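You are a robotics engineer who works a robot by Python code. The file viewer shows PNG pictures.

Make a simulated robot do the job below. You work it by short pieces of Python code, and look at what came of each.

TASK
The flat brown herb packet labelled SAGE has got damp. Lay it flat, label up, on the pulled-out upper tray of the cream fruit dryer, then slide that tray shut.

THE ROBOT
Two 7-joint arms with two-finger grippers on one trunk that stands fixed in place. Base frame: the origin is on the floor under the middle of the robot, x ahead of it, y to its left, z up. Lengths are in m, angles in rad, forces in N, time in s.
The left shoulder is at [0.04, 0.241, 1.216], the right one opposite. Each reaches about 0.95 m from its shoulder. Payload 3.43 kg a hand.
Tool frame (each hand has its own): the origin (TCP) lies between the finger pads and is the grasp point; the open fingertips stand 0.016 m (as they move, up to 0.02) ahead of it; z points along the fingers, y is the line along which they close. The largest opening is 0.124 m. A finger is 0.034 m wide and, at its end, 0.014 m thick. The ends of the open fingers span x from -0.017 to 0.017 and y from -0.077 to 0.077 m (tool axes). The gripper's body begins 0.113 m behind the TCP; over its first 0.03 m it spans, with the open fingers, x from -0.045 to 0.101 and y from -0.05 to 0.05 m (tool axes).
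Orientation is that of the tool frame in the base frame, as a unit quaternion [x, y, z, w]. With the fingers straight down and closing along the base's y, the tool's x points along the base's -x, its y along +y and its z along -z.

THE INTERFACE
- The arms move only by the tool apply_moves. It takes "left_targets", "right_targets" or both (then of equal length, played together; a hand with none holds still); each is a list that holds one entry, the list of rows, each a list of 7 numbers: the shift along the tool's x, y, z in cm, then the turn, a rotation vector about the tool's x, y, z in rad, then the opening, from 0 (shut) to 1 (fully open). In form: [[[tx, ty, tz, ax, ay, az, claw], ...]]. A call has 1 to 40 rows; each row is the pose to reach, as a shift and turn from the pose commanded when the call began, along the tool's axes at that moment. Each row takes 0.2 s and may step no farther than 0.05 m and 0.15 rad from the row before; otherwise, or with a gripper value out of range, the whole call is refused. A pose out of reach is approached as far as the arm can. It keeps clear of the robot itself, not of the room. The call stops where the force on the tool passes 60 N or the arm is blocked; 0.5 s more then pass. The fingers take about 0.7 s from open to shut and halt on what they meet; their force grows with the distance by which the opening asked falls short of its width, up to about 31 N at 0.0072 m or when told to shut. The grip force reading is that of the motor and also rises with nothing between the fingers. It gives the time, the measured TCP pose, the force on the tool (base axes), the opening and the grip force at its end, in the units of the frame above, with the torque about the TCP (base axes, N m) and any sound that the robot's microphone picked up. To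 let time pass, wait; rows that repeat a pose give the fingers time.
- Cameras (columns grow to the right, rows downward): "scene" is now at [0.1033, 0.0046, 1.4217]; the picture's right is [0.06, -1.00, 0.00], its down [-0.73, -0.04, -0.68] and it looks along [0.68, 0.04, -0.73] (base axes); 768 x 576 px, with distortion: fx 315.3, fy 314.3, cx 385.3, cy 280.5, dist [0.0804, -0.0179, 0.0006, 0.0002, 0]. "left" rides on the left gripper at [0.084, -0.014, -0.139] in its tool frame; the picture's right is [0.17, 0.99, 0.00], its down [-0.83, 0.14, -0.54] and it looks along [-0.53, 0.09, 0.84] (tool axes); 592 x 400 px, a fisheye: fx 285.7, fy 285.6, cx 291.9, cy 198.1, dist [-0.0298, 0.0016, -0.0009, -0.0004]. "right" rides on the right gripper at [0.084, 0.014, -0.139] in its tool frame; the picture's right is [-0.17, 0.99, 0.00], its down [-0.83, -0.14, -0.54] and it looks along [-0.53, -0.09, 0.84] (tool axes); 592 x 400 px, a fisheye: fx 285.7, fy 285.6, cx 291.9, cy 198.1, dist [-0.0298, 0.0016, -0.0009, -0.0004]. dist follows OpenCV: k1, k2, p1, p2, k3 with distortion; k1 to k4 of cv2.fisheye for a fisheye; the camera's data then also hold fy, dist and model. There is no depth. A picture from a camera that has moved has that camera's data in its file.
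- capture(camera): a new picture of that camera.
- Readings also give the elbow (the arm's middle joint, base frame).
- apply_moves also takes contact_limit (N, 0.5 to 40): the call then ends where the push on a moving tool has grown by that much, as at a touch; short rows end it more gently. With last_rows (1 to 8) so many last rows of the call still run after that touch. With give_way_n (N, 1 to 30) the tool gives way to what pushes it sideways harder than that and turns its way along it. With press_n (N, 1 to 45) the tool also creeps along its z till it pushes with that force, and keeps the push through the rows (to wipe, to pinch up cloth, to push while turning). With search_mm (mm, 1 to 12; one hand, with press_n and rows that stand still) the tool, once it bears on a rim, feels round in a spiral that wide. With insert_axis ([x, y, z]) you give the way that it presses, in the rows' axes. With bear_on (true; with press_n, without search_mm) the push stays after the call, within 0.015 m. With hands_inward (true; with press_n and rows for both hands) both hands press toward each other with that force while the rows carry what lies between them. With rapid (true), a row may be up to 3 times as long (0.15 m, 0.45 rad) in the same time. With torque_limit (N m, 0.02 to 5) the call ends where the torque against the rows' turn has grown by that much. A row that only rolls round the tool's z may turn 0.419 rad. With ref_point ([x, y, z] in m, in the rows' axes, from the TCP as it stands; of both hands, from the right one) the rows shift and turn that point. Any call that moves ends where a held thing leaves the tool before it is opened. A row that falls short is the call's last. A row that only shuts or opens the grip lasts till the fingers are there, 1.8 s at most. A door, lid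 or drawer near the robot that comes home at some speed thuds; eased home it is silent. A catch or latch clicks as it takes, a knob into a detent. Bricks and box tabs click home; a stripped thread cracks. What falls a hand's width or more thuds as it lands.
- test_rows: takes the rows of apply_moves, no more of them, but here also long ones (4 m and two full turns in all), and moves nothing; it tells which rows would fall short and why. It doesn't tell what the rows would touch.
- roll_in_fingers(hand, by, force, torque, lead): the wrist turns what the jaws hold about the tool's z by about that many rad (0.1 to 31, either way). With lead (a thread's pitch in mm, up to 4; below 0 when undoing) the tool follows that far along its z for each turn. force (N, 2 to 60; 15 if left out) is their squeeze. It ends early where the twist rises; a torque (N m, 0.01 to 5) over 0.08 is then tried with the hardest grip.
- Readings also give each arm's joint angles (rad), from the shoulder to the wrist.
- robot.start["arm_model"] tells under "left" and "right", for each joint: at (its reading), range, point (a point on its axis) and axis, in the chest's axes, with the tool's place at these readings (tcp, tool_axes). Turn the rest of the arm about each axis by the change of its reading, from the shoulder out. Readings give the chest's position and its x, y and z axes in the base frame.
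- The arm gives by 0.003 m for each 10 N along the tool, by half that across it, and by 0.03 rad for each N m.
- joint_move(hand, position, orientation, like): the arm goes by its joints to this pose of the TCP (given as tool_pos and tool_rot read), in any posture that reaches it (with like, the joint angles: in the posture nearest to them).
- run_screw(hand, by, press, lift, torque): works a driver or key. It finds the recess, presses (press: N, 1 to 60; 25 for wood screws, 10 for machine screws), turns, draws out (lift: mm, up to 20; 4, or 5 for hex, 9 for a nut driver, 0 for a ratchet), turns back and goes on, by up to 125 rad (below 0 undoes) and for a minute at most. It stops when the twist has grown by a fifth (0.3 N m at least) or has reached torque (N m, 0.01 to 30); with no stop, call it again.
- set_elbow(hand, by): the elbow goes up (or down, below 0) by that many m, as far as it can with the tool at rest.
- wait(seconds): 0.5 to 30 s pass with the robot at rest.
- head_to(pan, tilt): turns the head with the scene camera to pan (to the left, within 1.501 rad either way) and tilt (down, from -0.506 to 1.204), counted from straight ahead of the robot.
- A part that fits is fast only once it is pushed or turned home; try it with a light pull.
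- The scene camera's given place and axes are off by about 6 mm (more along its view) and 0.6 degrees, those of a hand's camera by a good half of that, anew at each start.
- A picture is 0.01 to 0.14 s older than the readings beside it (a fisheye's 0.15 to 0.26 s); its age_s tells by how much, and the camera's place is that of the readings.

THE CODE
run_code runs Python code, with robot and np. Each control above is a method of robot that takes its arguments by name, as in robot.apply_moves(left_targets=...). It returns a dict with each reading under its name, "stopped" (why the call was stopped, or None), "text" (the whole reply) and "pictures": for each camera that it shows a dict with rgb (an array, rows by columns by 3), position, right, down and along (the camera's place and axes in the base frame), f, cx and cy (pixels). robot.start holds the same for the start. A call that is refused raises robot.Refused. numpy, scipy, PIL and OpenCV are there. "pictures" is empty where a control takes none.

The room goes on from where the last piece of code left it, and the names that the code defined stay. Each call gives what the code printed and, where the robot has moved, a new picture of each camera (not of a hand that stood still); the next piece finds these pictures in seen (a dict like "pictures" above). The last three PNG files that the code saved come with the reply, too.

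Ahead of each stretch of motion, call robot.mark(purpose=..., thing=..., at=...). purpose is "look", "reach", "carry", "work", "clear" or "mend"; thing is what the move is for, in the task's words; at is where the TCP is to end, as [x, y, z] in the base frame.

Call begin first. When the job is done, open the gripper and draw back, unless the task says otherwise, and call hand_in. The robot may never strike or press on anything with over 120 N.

Request:
begin()

```text
The code runs in /workdir/runs/start0.
time: 0.0
left_tool_pos: [0.3939, 0.1363, 1.2769]
left_tool_rot: [-0.002, 1.0, 0.0, 0.0]
left_force: [0.7, 0.1, 0.2]
left_wrist_torque: [-0.01, 0.0, -0.01]
left_width: 0.1241
left_grip_force: 0.0
left_joint angles: [2.283, 0.635, -1.569, 1.824, -1.728, 2.288, -2.697]
left_elbow: [0.2777, 0.4329, 1.4209]
right_tool_pos: [0.3229, -0.1046, 1.2392]
right_tool_rot: [0.0, 1.0, 0.001, 0.0]
right_force: [0.2, -0.6, 0.8]
right_wrist_torque: [0.01, 0.02, -0.02]
right_width: 0.1239
right_grip_force: 0.2
right_joint angles: [2.236, 0.623, -1.463, 2.061, -1.59, 2.138, -2.351]
right_elbow: [0.2843, -0.4338, 1.4117]
chest position: [-0.0008, -0.0004, 1.2154]
chest axes: [[1.0, 0.0, 0.0], [0.0, 1.0, 0.0], [0.0, 0.0, 1.0]]
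head pan, tilt: [0.056, 0.826]
at 0 s; pictures: scene, right, left
```

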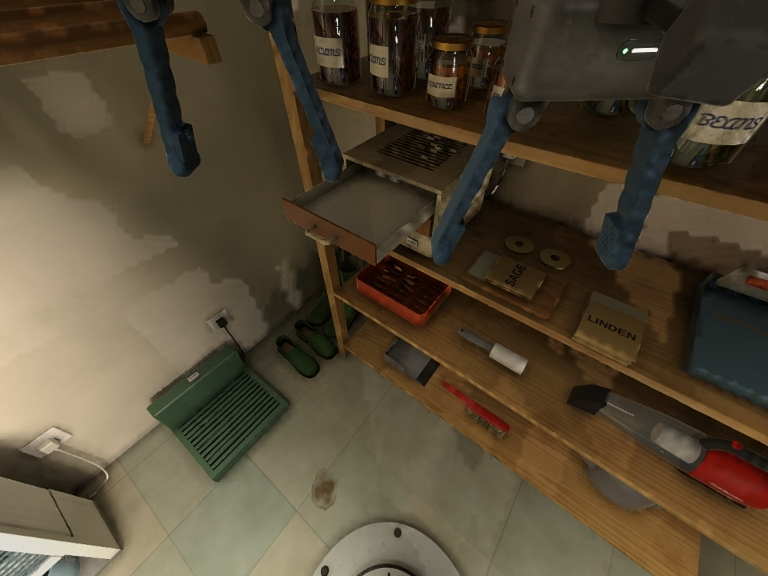

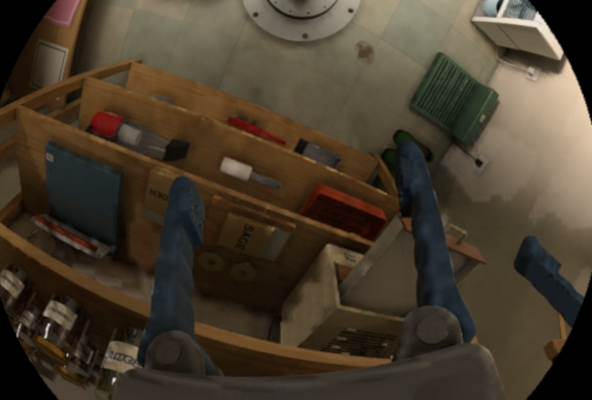

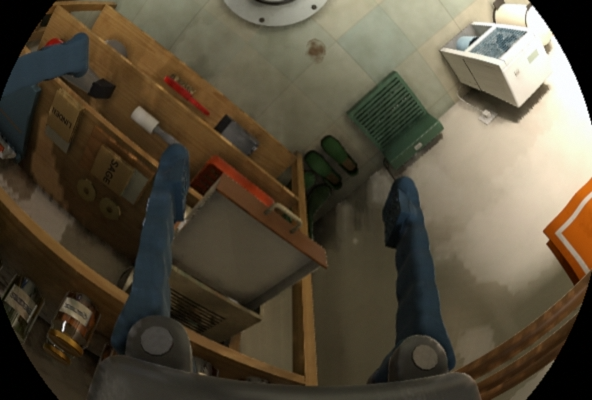

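```python
import cv2, json
from PIL import Image
S=robot.start
print(S.keys())
P0=S['pictures']
for k,p in P0.items():
    print(k,{a:(b if a!='rgb' else b.shape) for a,b in p.items()})
print(S['arm_model'])
def crop(p,box,s,name,gain=1.0):
    im=np.clip(p['rgb'].astype(float)*gain,0,255).astype(np.uint8)
    x0,y0,x1,y1=box
    c=cv2.resize(im[y0:y1,x0:x1],None,fx=s,fy=s,interpolation=cv2.INTER_CUBIC)
    Image.fromarray(c).save(name)
crop(P0['scene'],(440,210,680,390),5,'a.png',1.6)
crop(P0['scene'],(260,110,520,300),4.5,'b.png',1.5)
crop(P0['right'],(120,150,500,380),3.2,'c.png',1.6)
```

```text
dict_keys(['stopped', 'text', 'time', 'left_tool_pos', 'left_tool_rot', 'left_force', 'left_wrist_torque', 'left_width', 'left_grip_force', 'left_joint angles', 'left_elbow', 'right_tool_pos', 'right_tool_rot', 'right_force', 'right_wrist_torque', 'right_width', 'right_grip_force', 'right_joint angles', 'right_elbow', 'chest position', 'chest axes', 'head pan, tilt', 'pictures', 'arm_model'])
scene {'position': array([0.1033, 0.0046, 1.4217]), 'right': array([ 0.056 , -0.9984,  0.    ]), 'down': array([-0.7338, -0.0412, -0.6781]), 'along': array([ 0.6771,  0.038 , -0.7349]), 'f': 315.3, 'cx': 385.3, 'cy': 280.5, 'fy': 314.3, 'dist': array([ 0.0804, -0.0179,  0.0006,  0.0002,  0.    ]), 'model': 'radial', 'age_s': 0.02, 'rgb': (576, 768, 3)}
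right {'position': array([ 0.2413, -0.0923,  1.3781]), 'right': array([0.1689, 0.9856, 0.0015]), 'down': array([ 0.8303, -0.143 ,  0.5388]), 'along': array([ 0.5312, -0.0897, -0.8424]), 'f': 285.7, 'cx': 291.9, 'cy': 198.1, 'fy': 285.6, 'dist': array([-0.0298,  0.0016, -0.0009, -0.0004]), 'model': 'fisheye', 'age_s': 0.179, 'rgb': (400, 592, 3)}
left {'position': array([0.3109, 0.1221, 1.4144]), 'right': array([-0.168 ,  0.9858, -0.0012]), 'down': array([0.8296, 0.142 , 0.5399]), 'along': array([ 0.5323,  0.0897, -0.8417]), 'f': 285.7, 'cx': 291.9, 'cy': 198.1, 'fy': 285.6, 'dist': array([-0.0298,  0.0016, -0.0009, -0.0004]), 'model': 'fisheye', 'age_s': 0.191, 'rgb': (400, 592, 3)}
{'left': {'at': [2.28219, 0.63547, -1.56975, 1.82387, -1.72788, 2.28778, -2.69653], 'range': [[-1.15192, 2.96706], [-0.40143, 2.56563], [-2.56563, 2.56563], [0.03491, 2.51327], [-2.86234, 2.86234], [-2.86234, 2.86234], [-3.00197, 3.00197]], 'point': [[0.04, 0.1683, 0.0], [0.04, 0.2412, 0.0], [0.107, 0.3065, 0.0577], [0.2773, 0.4335, 0.2046], [0.3293, 0.3464, 0.2495], [0.3931, 0.1365, 0.3048], [0.3931, 0.1364, 0.2498]], 'axis': [[0.0, -1.0, 0.0], [-0.6528, 0.0, 0.7575], [-0.6096, -0.5936, -0.5254], [0.6533, -0.0008, -0.7571], [-0.282, 0.9278, -0.2443], [0.3713, 0.7833, 0.4986], [0.0002, 0.0019, 1.0]], 'slides': [False, False, False, False, False, False, False], 'tcp': [0.3931, 0.136, 0.0598], 'tool_axes': [[-1.0, -0.0019, 0.0002], [-0.0019, 1.0, -0.0019], [-0.0002, -0.0019, -1.0]]}, 'right': {'at': [2.23594, 0.62326, -1.46241, 2.06193, -1.59087, 2.13855, -2.35166], 'range': [[-1.15192, 2.96706], [-0.40143, 2.56563], [-2.56563, 2.56563], [0.03491, 2.51327], [-2.86234, 2.86234], [-2.86234, 2.86234], [-3.00197, 3.00197]], 'point': [[0.04, -0.1684, 0.0], [0.04, -0.2413, 0.0], [0.1102, -0.3054, 0.0551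], [0.2862, -0.4298, 0.1974], [0.314, -0.3289, 0.2342], [0.3236, -0.1056, 0.2691], [0.3236, -0.1055, 0.2141]], 'axis': [[0.0, -1.0, 0.0], [0.6171, 0.0, -0.7869], [0.6389, -0.5837, 0.5011], [-0.6632, -0.0878, 0.7433], [0.0424, 0.9871, 0.1545], [-0.6143, 0.6112, -0.4992], [-0.0003, 0.0014, -1.0]], 'slides': [False, False, False, False, False, False, False], 'tcp': [0.3236, -0.1052, 0.0241], 'tool_axes': [[-1.0, 0.0015, 0.0003], [0.0015, 1.0, 0.0014], [-0.0003, 0.0014, -1.0]]}}
at 0 s; pictures: a.png, b.png, c.png
```

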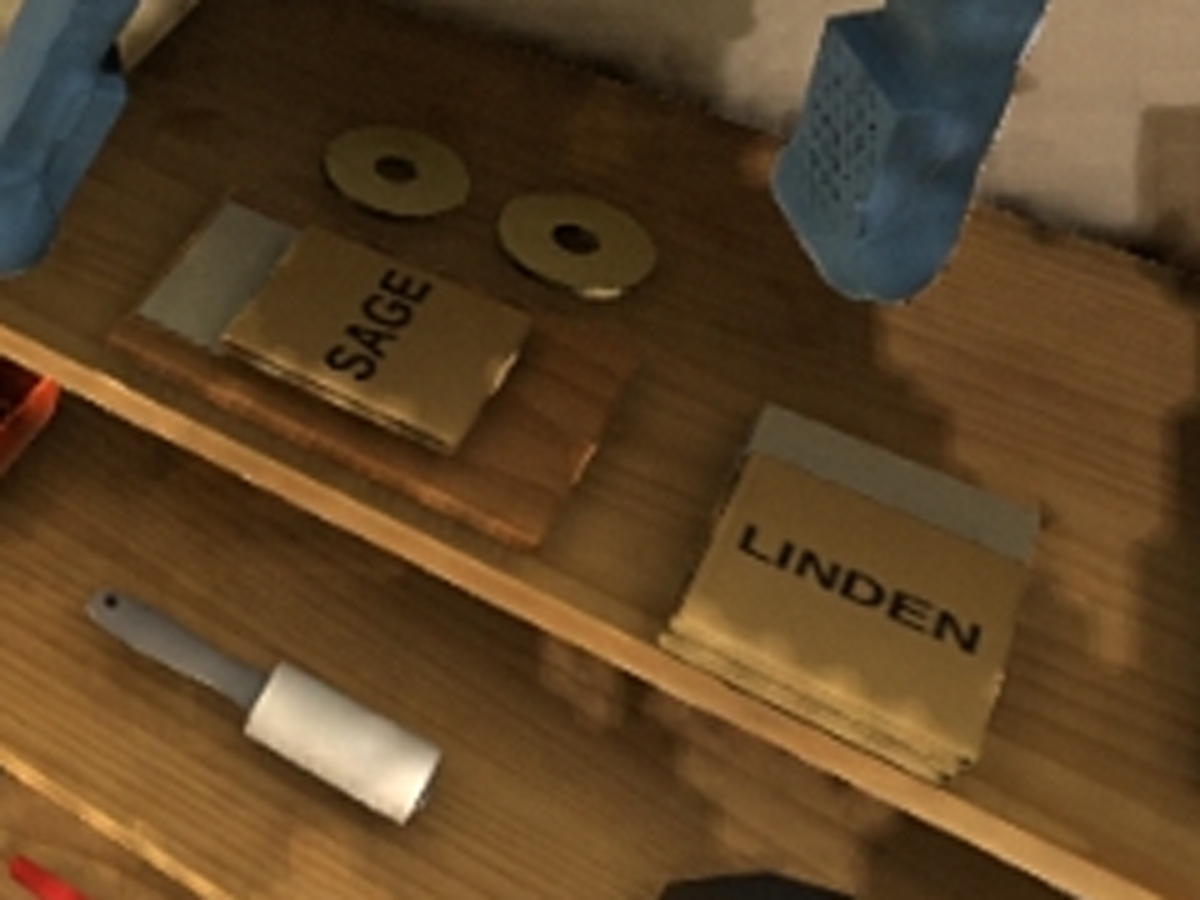

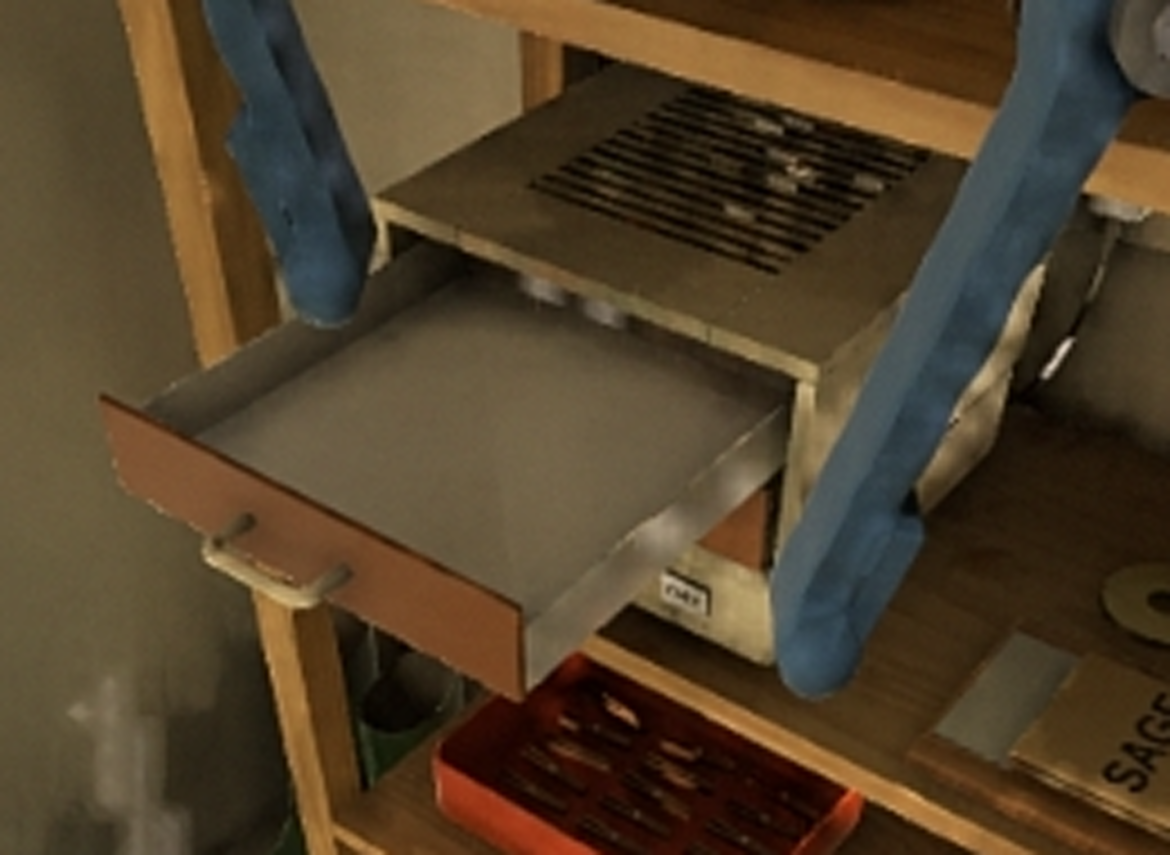

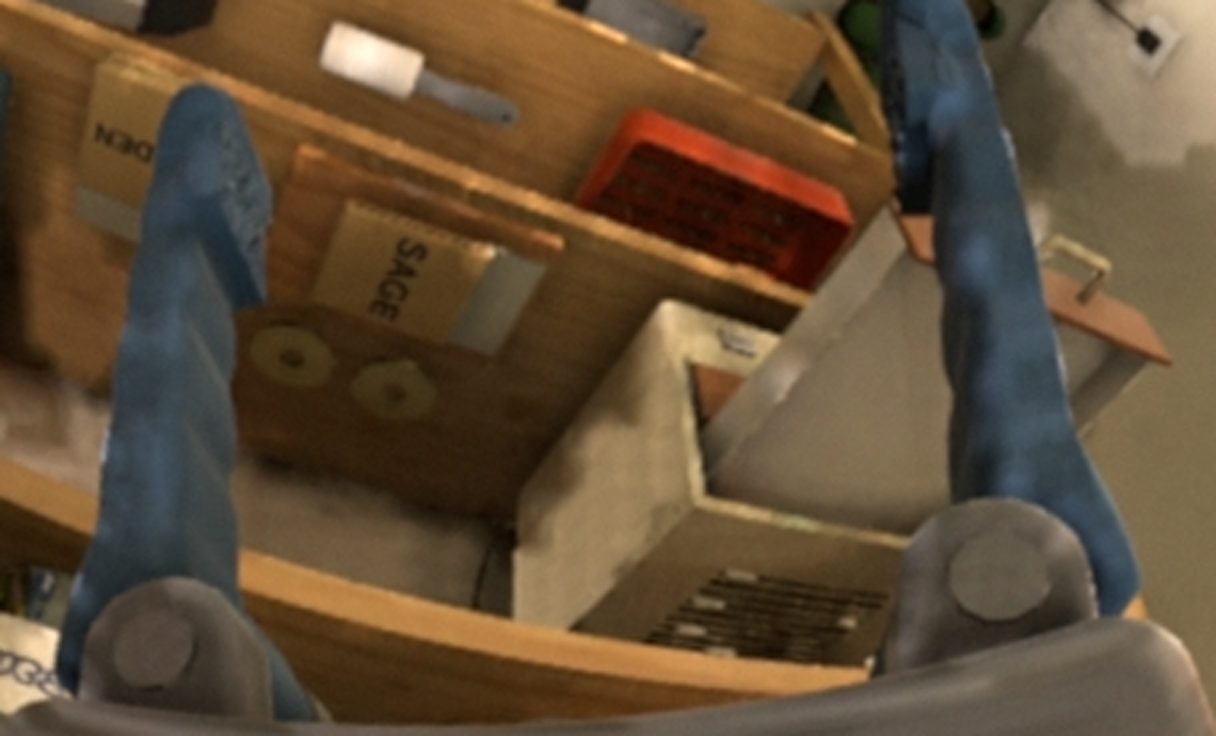

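```python
from scipy.spatial.transform import Rotation as Rot
from scipy.optimize import least_squares
np.set_printoptions(precision=4,suppress=True,linewidth=150)
def Kof(p): return np.array([[p['f'],0,p['cx']],[0,p['fy'],p['cy']],[0,0,1.]])
def Rof(p): return np.array([p['right'],p['down'],p['along']]).T
def ray(p,uv):
    pt=np.array(uv,float).reshape(1,1,2)
    if p['model']=='fisheye': n=cv2.fisheye.undistortPoints(pt,Kof(p),np.array(p['dist'],float)).ravel()
    else: n=cv2.undistortPointsIter(pt,Kof(p),np.array(p['dist'],float),None,None,(3,100,1e-10)).ravel()
    d=Rof(p)@np.array([n[0],n[1],1]); return np.array(p['position']),d/np.linalg.norm(d)
def proj(p,X):
    X=np.array(X,float).reshape(-1,3); c=(X-p['position'])@Rof(p)
    if p['model']=='fisheye':
        r=np.hypot(c[:,0],c[:,1]); th=np.arctan2(r,c[:,2]); k=p['dist']
        td=th*(1+k[0]*th**2+k[1]*th**4+k[2]*th**6+k[3]*th**8)
        return np.c_[p['cx']+p['f']*td*c[:,0]/r,p['cy']+p['fy']*td*c[:,1]/r]
    return cv2.projectPoints(c,np.zeros(3),np.zeros(3),Kof(p),np.array(p['dist'],float))[0].reshape(-1,2)
def tri(obs):
    A=np.zeros((3,3));b=np.zeros(3)
    for p,uv in obs:
        o,d=ray(p,uv);M=np.eye(3)-np.outer(d,d);A+=M;b+=M@o
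    X=np.linalg.solve(A,b)
    r=least_squares(lambda X:np.concatenate([proj(p,X)[0]-uv for p,uv in obs]),X)
    return r.x,r.fun
def onz(p,uv,z):
    o,d=ray(p,uv);return o+d*(z-o[2])/d[2]
def unc(box,s,uv): return np.array([box[0]+(uv[0]+.5)/s-.5,box[1]+(uv[1]+.5)/s-.5])
crop(P0['left'],(30,70,190,240),6,'a.png',1.8)
crop(P0['left'],(150,150,350,350),5,'b.png',1.6)
crop(P0['right'],(190,175,320,295),8,'c.png',1.8)
```

```text
at 0 s; pictures: a.png, b.png, c.png
```

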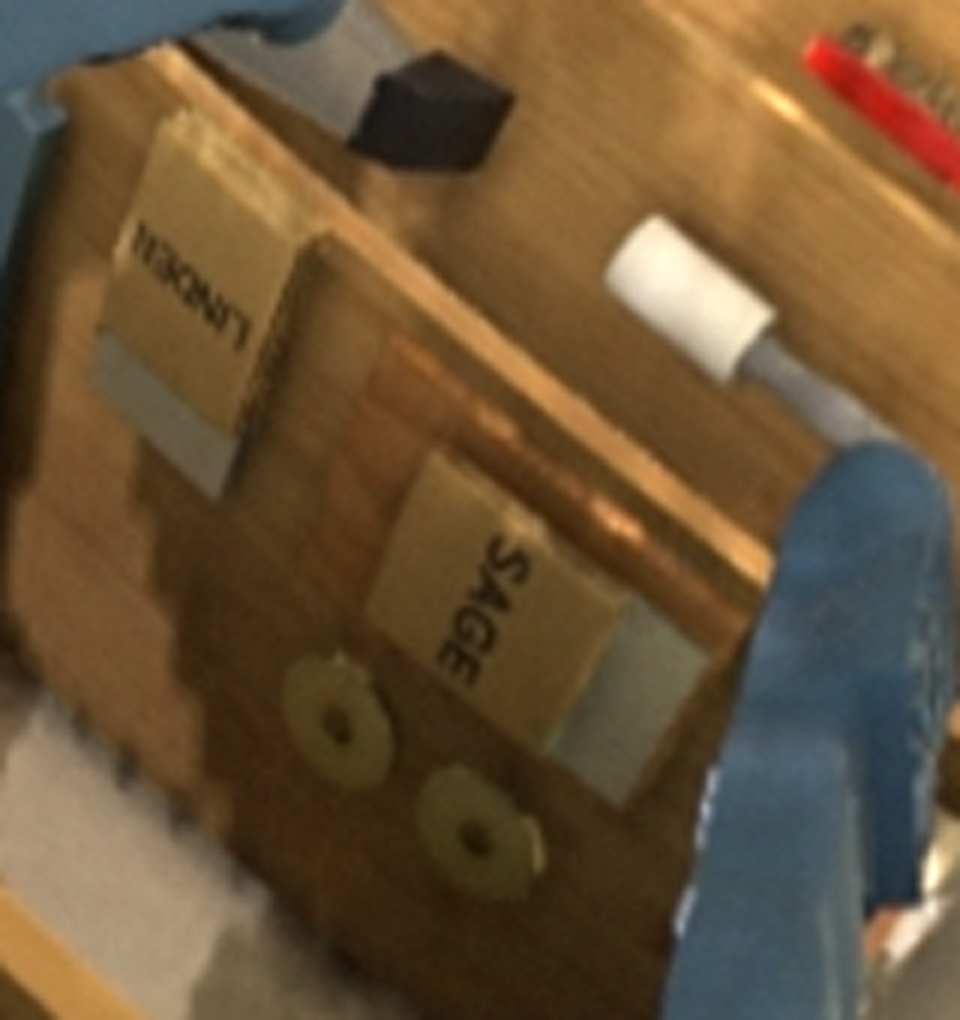

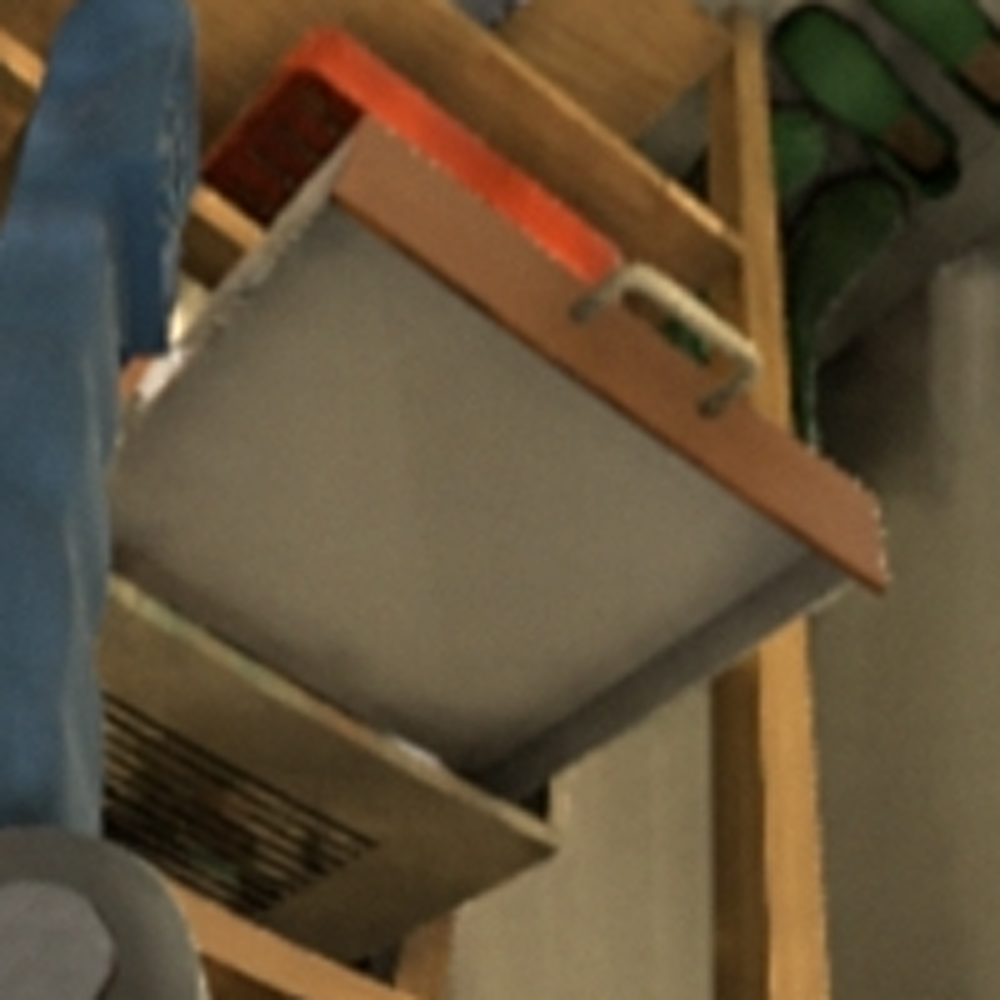

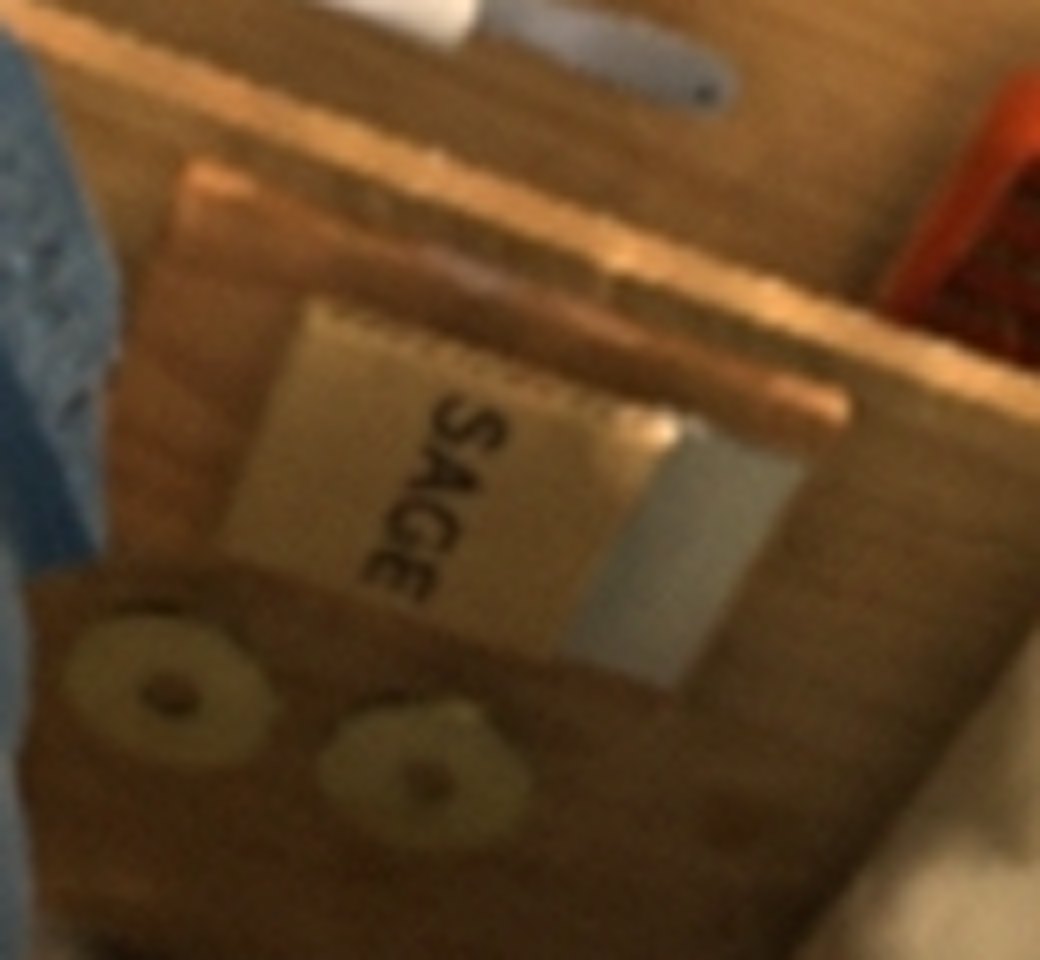

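```python
sc,L,Rr=P0['scene'],P0['left'],P0['right']
sA=lambda u,v:(sc,unc((440,210),5,(u,v))); sB=lambda u,v:(sc,unc((260,110),4.5,(u,v)))
lA=lambda u,v:(L,unc((30,70),6,(u,v))); lB=lambda u,v:(L,unc((150,150),5,(u,v)))
rA=lambda u,v:(Rr,unc((190,175),8,(u,v))); rB=lambda u,v:(Rr,unc((120,150),3.2,(u,v)))
pts={
'ringL':[sA(396,168),lA(477,840),rA(430,782)],
'ringR':[sA(576,239),lA(338,725),rA(168,695)],
'flapfar':[sA(232,203),lA(620,805),rA(672,688)],
'flapnear':[sA(137,312),lA(712,660),rA(806,465)],
'bodyFR':[sA(531,318),lA(367,610),rA(220,545)],
'bodyNR':[sA(452,438),lA(435,460),rA(310,315)],
'bodyFL':[sA(310,227),lA(545,750),rA(555,655)],
'bodyNL':[sA(225,335),lA(632,602),rA(680,438)],
'boardNR':[sA(540,535),lA(392,345),rA(190,180)],
'boardNL':[sA(112,335),rA(845,420)],
'lindenFL':[sA(768,404),lA(215,497)],
'trayTL':[sB(101,396),lB(886,592),rB(1170,362)],
'trayTR':[sB(522,605),lB(333,196),rB(915,255)],
'trayBR':[sB(522,700),lB(368,115),rB(895,208)],
'dryTL':[sB(375,198),lB(556,848)],
'dryTR':[sB(815,366),rB(700,503)],
'dryBR':[sB(775,665),rB(668,298)],
'hL':[sB(210,548),lB(752,360),rB(1105,268)],
'hR':[sB(305,600),lB(637,273),rB(1055,243)],
'hbaseL':[sB(247,522),lB(708,408),rB(1083,297)],
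'hbaseR':[sB(345,572),lB(580,314)],
}
W={}
for k,o in pts.items():
    X,r=tri(o);W[k]=X;print(k,X,np.round(r,1))
```

```text
ringL [ 0.788  -0.3208  0.8534] [ 0.2 -0.7  1.  -0.9 -0.3  0.4]
ringR [ 0.7392 -0.4011  0.8493] [ 0.3 -0.6  0.9 -0.7 -0.2  0.3]
flapfar [ 0.7453 -0.2259  0.8622] [ 0.4 -0.8  0.9 -0.8 -0.2  0.1]
flapnear [ 0.6629 -0.1682  0.8612] [ 0.7 -0.9  1.4 -1.2 -0.3  0.5]
bodyFR [ 0.6607 -0.3502  0.8677] [ 0.1 -0.5  0.7 -0.7 -0.3  0.4]
bodyNR [ 0.5841 -0.2963  0.8658] [ 0.5 -0.5  1.2 -1.3 -0.2  0.9]
bodyFL [ 0.7154 -0.2563  0.8728] [ 0.  -0.5  0.6 -0.6 -0.3  0.2]
bodyNL [ 0.6364 -0.2009  0.8729] [-0.6 -0.5  0.3 -0.5 -0.7  0.2]
boardNR [ 0.5397 -0.3231  0.8554] [-0.5 -0.6  0.9 -1.1 -1.1  0.6]
boardNL [ 0.6556 -0.1552  0.849 ] [-0.2 -0.2 -0.2 -0.2]
lindenFL [ 0.6164 -0.4428  0.8627] [ 0.5 -0.7  1.  -0.6]
trayTL [0.6987 0.2601 1.0318] [ 2.  -0.4  1.8 -0.7  0.4  0.6]
trayTR [0.549  0.0445 1.0383] [ 1.7 -0.5  1.6 -1.3  0.2  1.1]
trayBR [0.5462 0.0459 0.9923] [ 1.3 -2.7  1.4 -0.1 -0.7 -2. ]
dryTL [0.8606 0.1479 1.0592] [ 1.4 -1.3  1.3 -1.2]
dryTR [ 0.7108 -0.08    1.0524] [0.  0.1 0.  0.1]
dryBR [ 0.7096 -0.082   0.8602] [-0.1 -0.2 -0.1 -0.1]
hL [0.6102 0.1903 1.0126] [ 2.5 -0.5  1.7 -0.3  0.6 -0.1]
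hR [0.5792 0.1441 1.013 ] [ 1.1 -1.5  1.4 -0.8 -0.5 -0.4]
hbaseL [0.6345 0.1791 1.0105] [ 2.3 -1.   2.  -1.   0.2  0.3]
hbaseR [0.5991 0.1278 1.0128] [ 2.  -1.3  1.8 -0.9]
at 0 s; pictures: none, as the robot has not moved
```

```python
crop(sc,(270,40,768,260),2.8,'a.png',1.5)
crop(Rr,(0,200,420,400),3.2,'b.png',1.6)
crop(L,(0,170,340,400),3.6,'c.png',1.6)
```

```text
at 0 s; pictures: a.png, b.png, c.png
```

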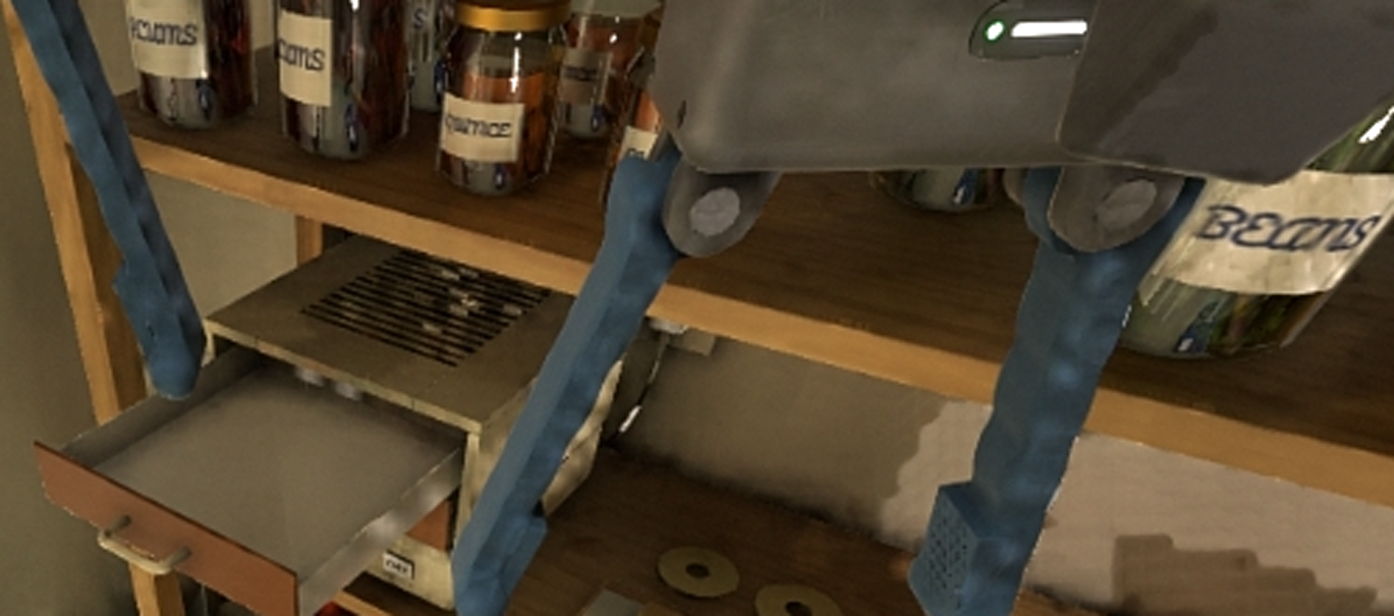

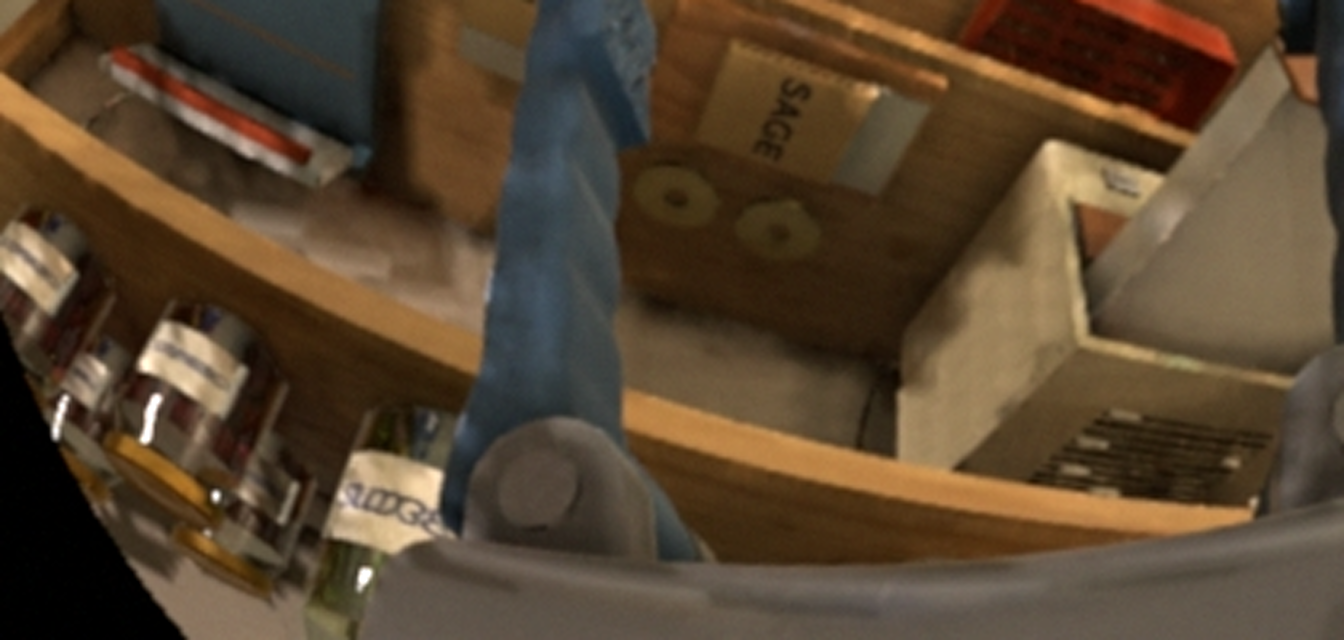

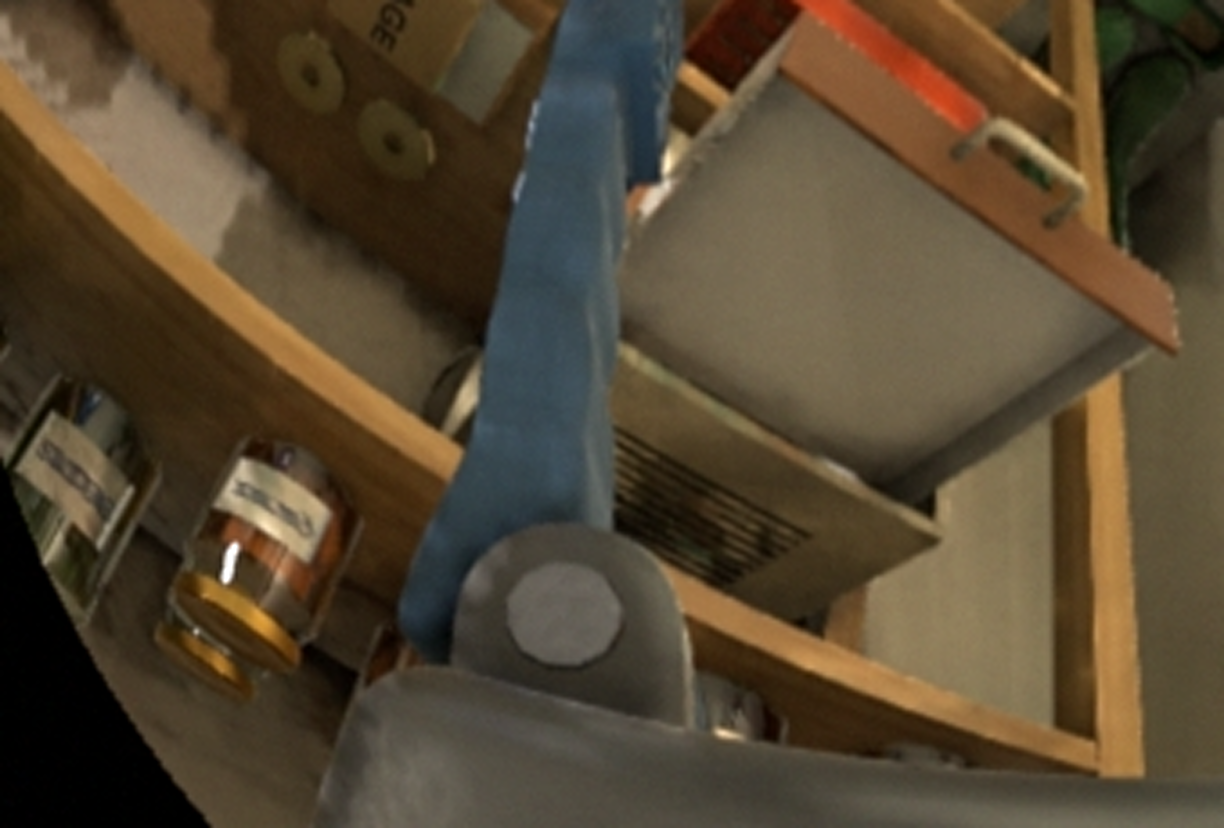

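```python
sC=lambda u,v:(sc,unc((270,40),2.8,(u,v))); rC=lambda u,v:(Rr,unc((0,200),3.2,(u,v))); lC=lambda u,v:(L,unc((0,170),3.6,(u,v)))
def fitline(obs,x0):
    rays=[ray(p,uv) for p,uv in obs]
    def f(x):
        a,d,z=x;u=np.array([np.cos(a),np.sin(a),0]);v=np.array([-np.sin(a),np.cos(a),0]);Q=u*d+[0,0,z]
        out=[]
        for o,dd in rays:
            n=np.cross(Q-o,v);n/=np.linalg.norm(n);out.append(300*n@dd)
        return out
    r=least_squares(f,x0);return np.degrees(r.x[0]),r.x[1],r.x[2],np.round(r.fun,1)
print('upper top',fitline([sC(140,139),sC(585,262),sC(680,291),sC(995,363),sC(1390,455),rC(630,395),rC(1000,475),rC(1240,510)][:0]+[sC(140,139),sC(585,262),sC(680,291),sC(995,363),sC(1390,455),rC(630,432),rC(1000,506),rC(1200,530),rC(470,376),rC(200,255),lC(1090,768),lC(700,622),lC(440,483),lC(200,295),lC(10,122)],[-.6,.6,1.2]))
print('upper bottom',fitline([sC(150,169),sC(570,293),sC(660,316),sC(990,402),sC(1390,503),rC(630,395),rC(1000,477),rC(1240,510),rC(475,335),rC(200,215),lC(1090,742),lC(700,584),lC(455,447),lC(200,247),lC(10,72)],[-.6,.6,1.2]))
print('shelf top',fitline([sA(5,325),sA(600,612),sA(1150,892),rA(20,35),rA(600,262),rA(1030,420),lA(170,80),lA(500,375),lA(760,582)],[-.6,.6,.85]))
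a=np.radians(-35);U=np.array([np.cos(a),np.sin(a),0]);V=np.array([-np.sin(a),np.cos(a),0]);Z=np.array([0,0,1.])
B=np.array([U,V,Z])
for k in W: print(k,B@W[k])
print(B@np.array([.04,-.241,1.216]),B@np.array([.04,.241,1.216]))
```

```text
upper top (np.float64(-33.66932647707904), np.float64(0.6332829584630211), np.float64(1.1844749922305353), array([-0.4,  0.4, -0.6,  0.8,  1.2, -1.1, -4.3, -3. , -1. ,  1.1,  1.5,  2.1,  3.1, -0.2,  1.5]))
upper bottom (np.float64(-33.90568176151447), np.float64(0.6155766369276999), np.float64(1.1739898109677553), array([-1.1, -0.5,  0.1,  0.5,  0.9, -0.5, -2.9, -1.1, -1.9,  1.3,  1.4,  1.4,  2. , -0.5,  1.5]))
shelf top (np.float64(-34.16878337197628), np.float64(0.6131024545767623), np.float64(0.8419198719591346), array([-1. ,  0.4, -0.7, -1.5, -0.5, -0.3,  1. ,  1.6,  1.1]))
ringL [0.8295 0.1892 0.8534]
ringR [0.8356 0.0954 0.8493]
flapfar [0.7401 0.2424 0.8622]
flapnear [0.6395 0.2425 0.8612]
bodyFR [0.7421 0.0921 0.8677]
bodyNR [0.6484 0.0923 0.8658]
bodyFL [0.733  0.2003 0.8728]
bodyNL [0.6365 0.2004 0.8729]
boardNR [0.6274 0.0449 0.8554]
boardNL [0.626  0.2489 0.849 ]
lindenFL [ 0.7589 -0.0091  0.8627]
trayTL [0.4231 0.6138 1.0318]
trayTR [0.4242 0.3513 1.0383]
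trayBR [0.4211 0.3508 0.9923]
dryTL [0.6201 0.6148 1.0592]
dryTR [0.6282 0.3422 1.0524]
dryBR [0.6283 0.3398 0.8602]
hL [0.3907 0.5058 1.0126]
hR [0.3918 0.4503 1.013 ]
hbaseL [0.417  0.5107 1.0105]
hbaseR [0.4175 0.4484 1.0128]
[ 0.171  -0.1745  1.216 ] [-0.1055  0.2204  1.216 ]
at 0 s; pictures: none, as the robot has not moved
```

```python
crop(sc,(410,80,710,280),4.4,'a.png',1.6)
crop(sc,(100,0,370,200),4.4,'b.png',1.6)
ims=[robot.capture(camera='scene')['pictures']['scene'] for i in range(6)]
av=dict(ims[0]);av['rgb']=np.mean([i['rgb'] for i in ims],0)
crop(av,(455,240,575,325),11,'c.png',2.0)
AM=S['arm_model'];CH=np.array(S['chest position'])
def fk(hand,q):
    m=AM[hand];R=np.eye(3);t=np.zeros(3);pts=[];axs=[]
    for i in range(7):
        p=np.array(m['point'][i]);ax=np.array(m['axis'][i]);ax=ax/np.linalg.norm(ax)
        pts.append(R@p+t+CH);axs.append(R@ax)
        Ri=Rot.from_rotvec(ax*(q[i]-m['at'][i])).as_matrix()
        t=R@(p-Ri@p)+t;R=R@Ri
    return R@np.array(m['tcp'])+t+CH,R@np.array(m['tool_axes']).T,np.array(pts),np.array(axs)
print(fk('right',S['right_joint angles']))
```

```text
(array([ 0.3229, -0.1054,  1.2395]), array([[-1.    ,  0.0025, -0.0012],
       [ 0.0025,  1.    ,  0.0019],
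       [ 0.0012,  0.0019, -1.    ]]), array([[ 0.0392, -0.1688,  1.2154],
       [ 0.0392, -0.2417,  1.2154],
       [ 0.1094, -0.3058,  1.2705],
       [ 0.2854, -0.4301,  1.4128],
       [ 0.3133, -0.3292,  1.4496],
       [ 0.3231, -0.106 ,  1.4845],
       [ 0.3231, -0.1058,  1.4295]]), array([[ 0.    , -1.    ,  0.    ],
       [ 0.6171,  0.    , -0.7869],
       [ 0.639 , -0.5835,  0.5012],
       [-0.663 , -0.0873,  0.7435],
       [ 0.0432,  0.987 ,  0.1546],
       [-0.6145,  0.6116, -0.4983],
       [-0.0012,  0.0019, -1.    ]]))
at 0 s; pictures: a.png, b.png, c.png
```

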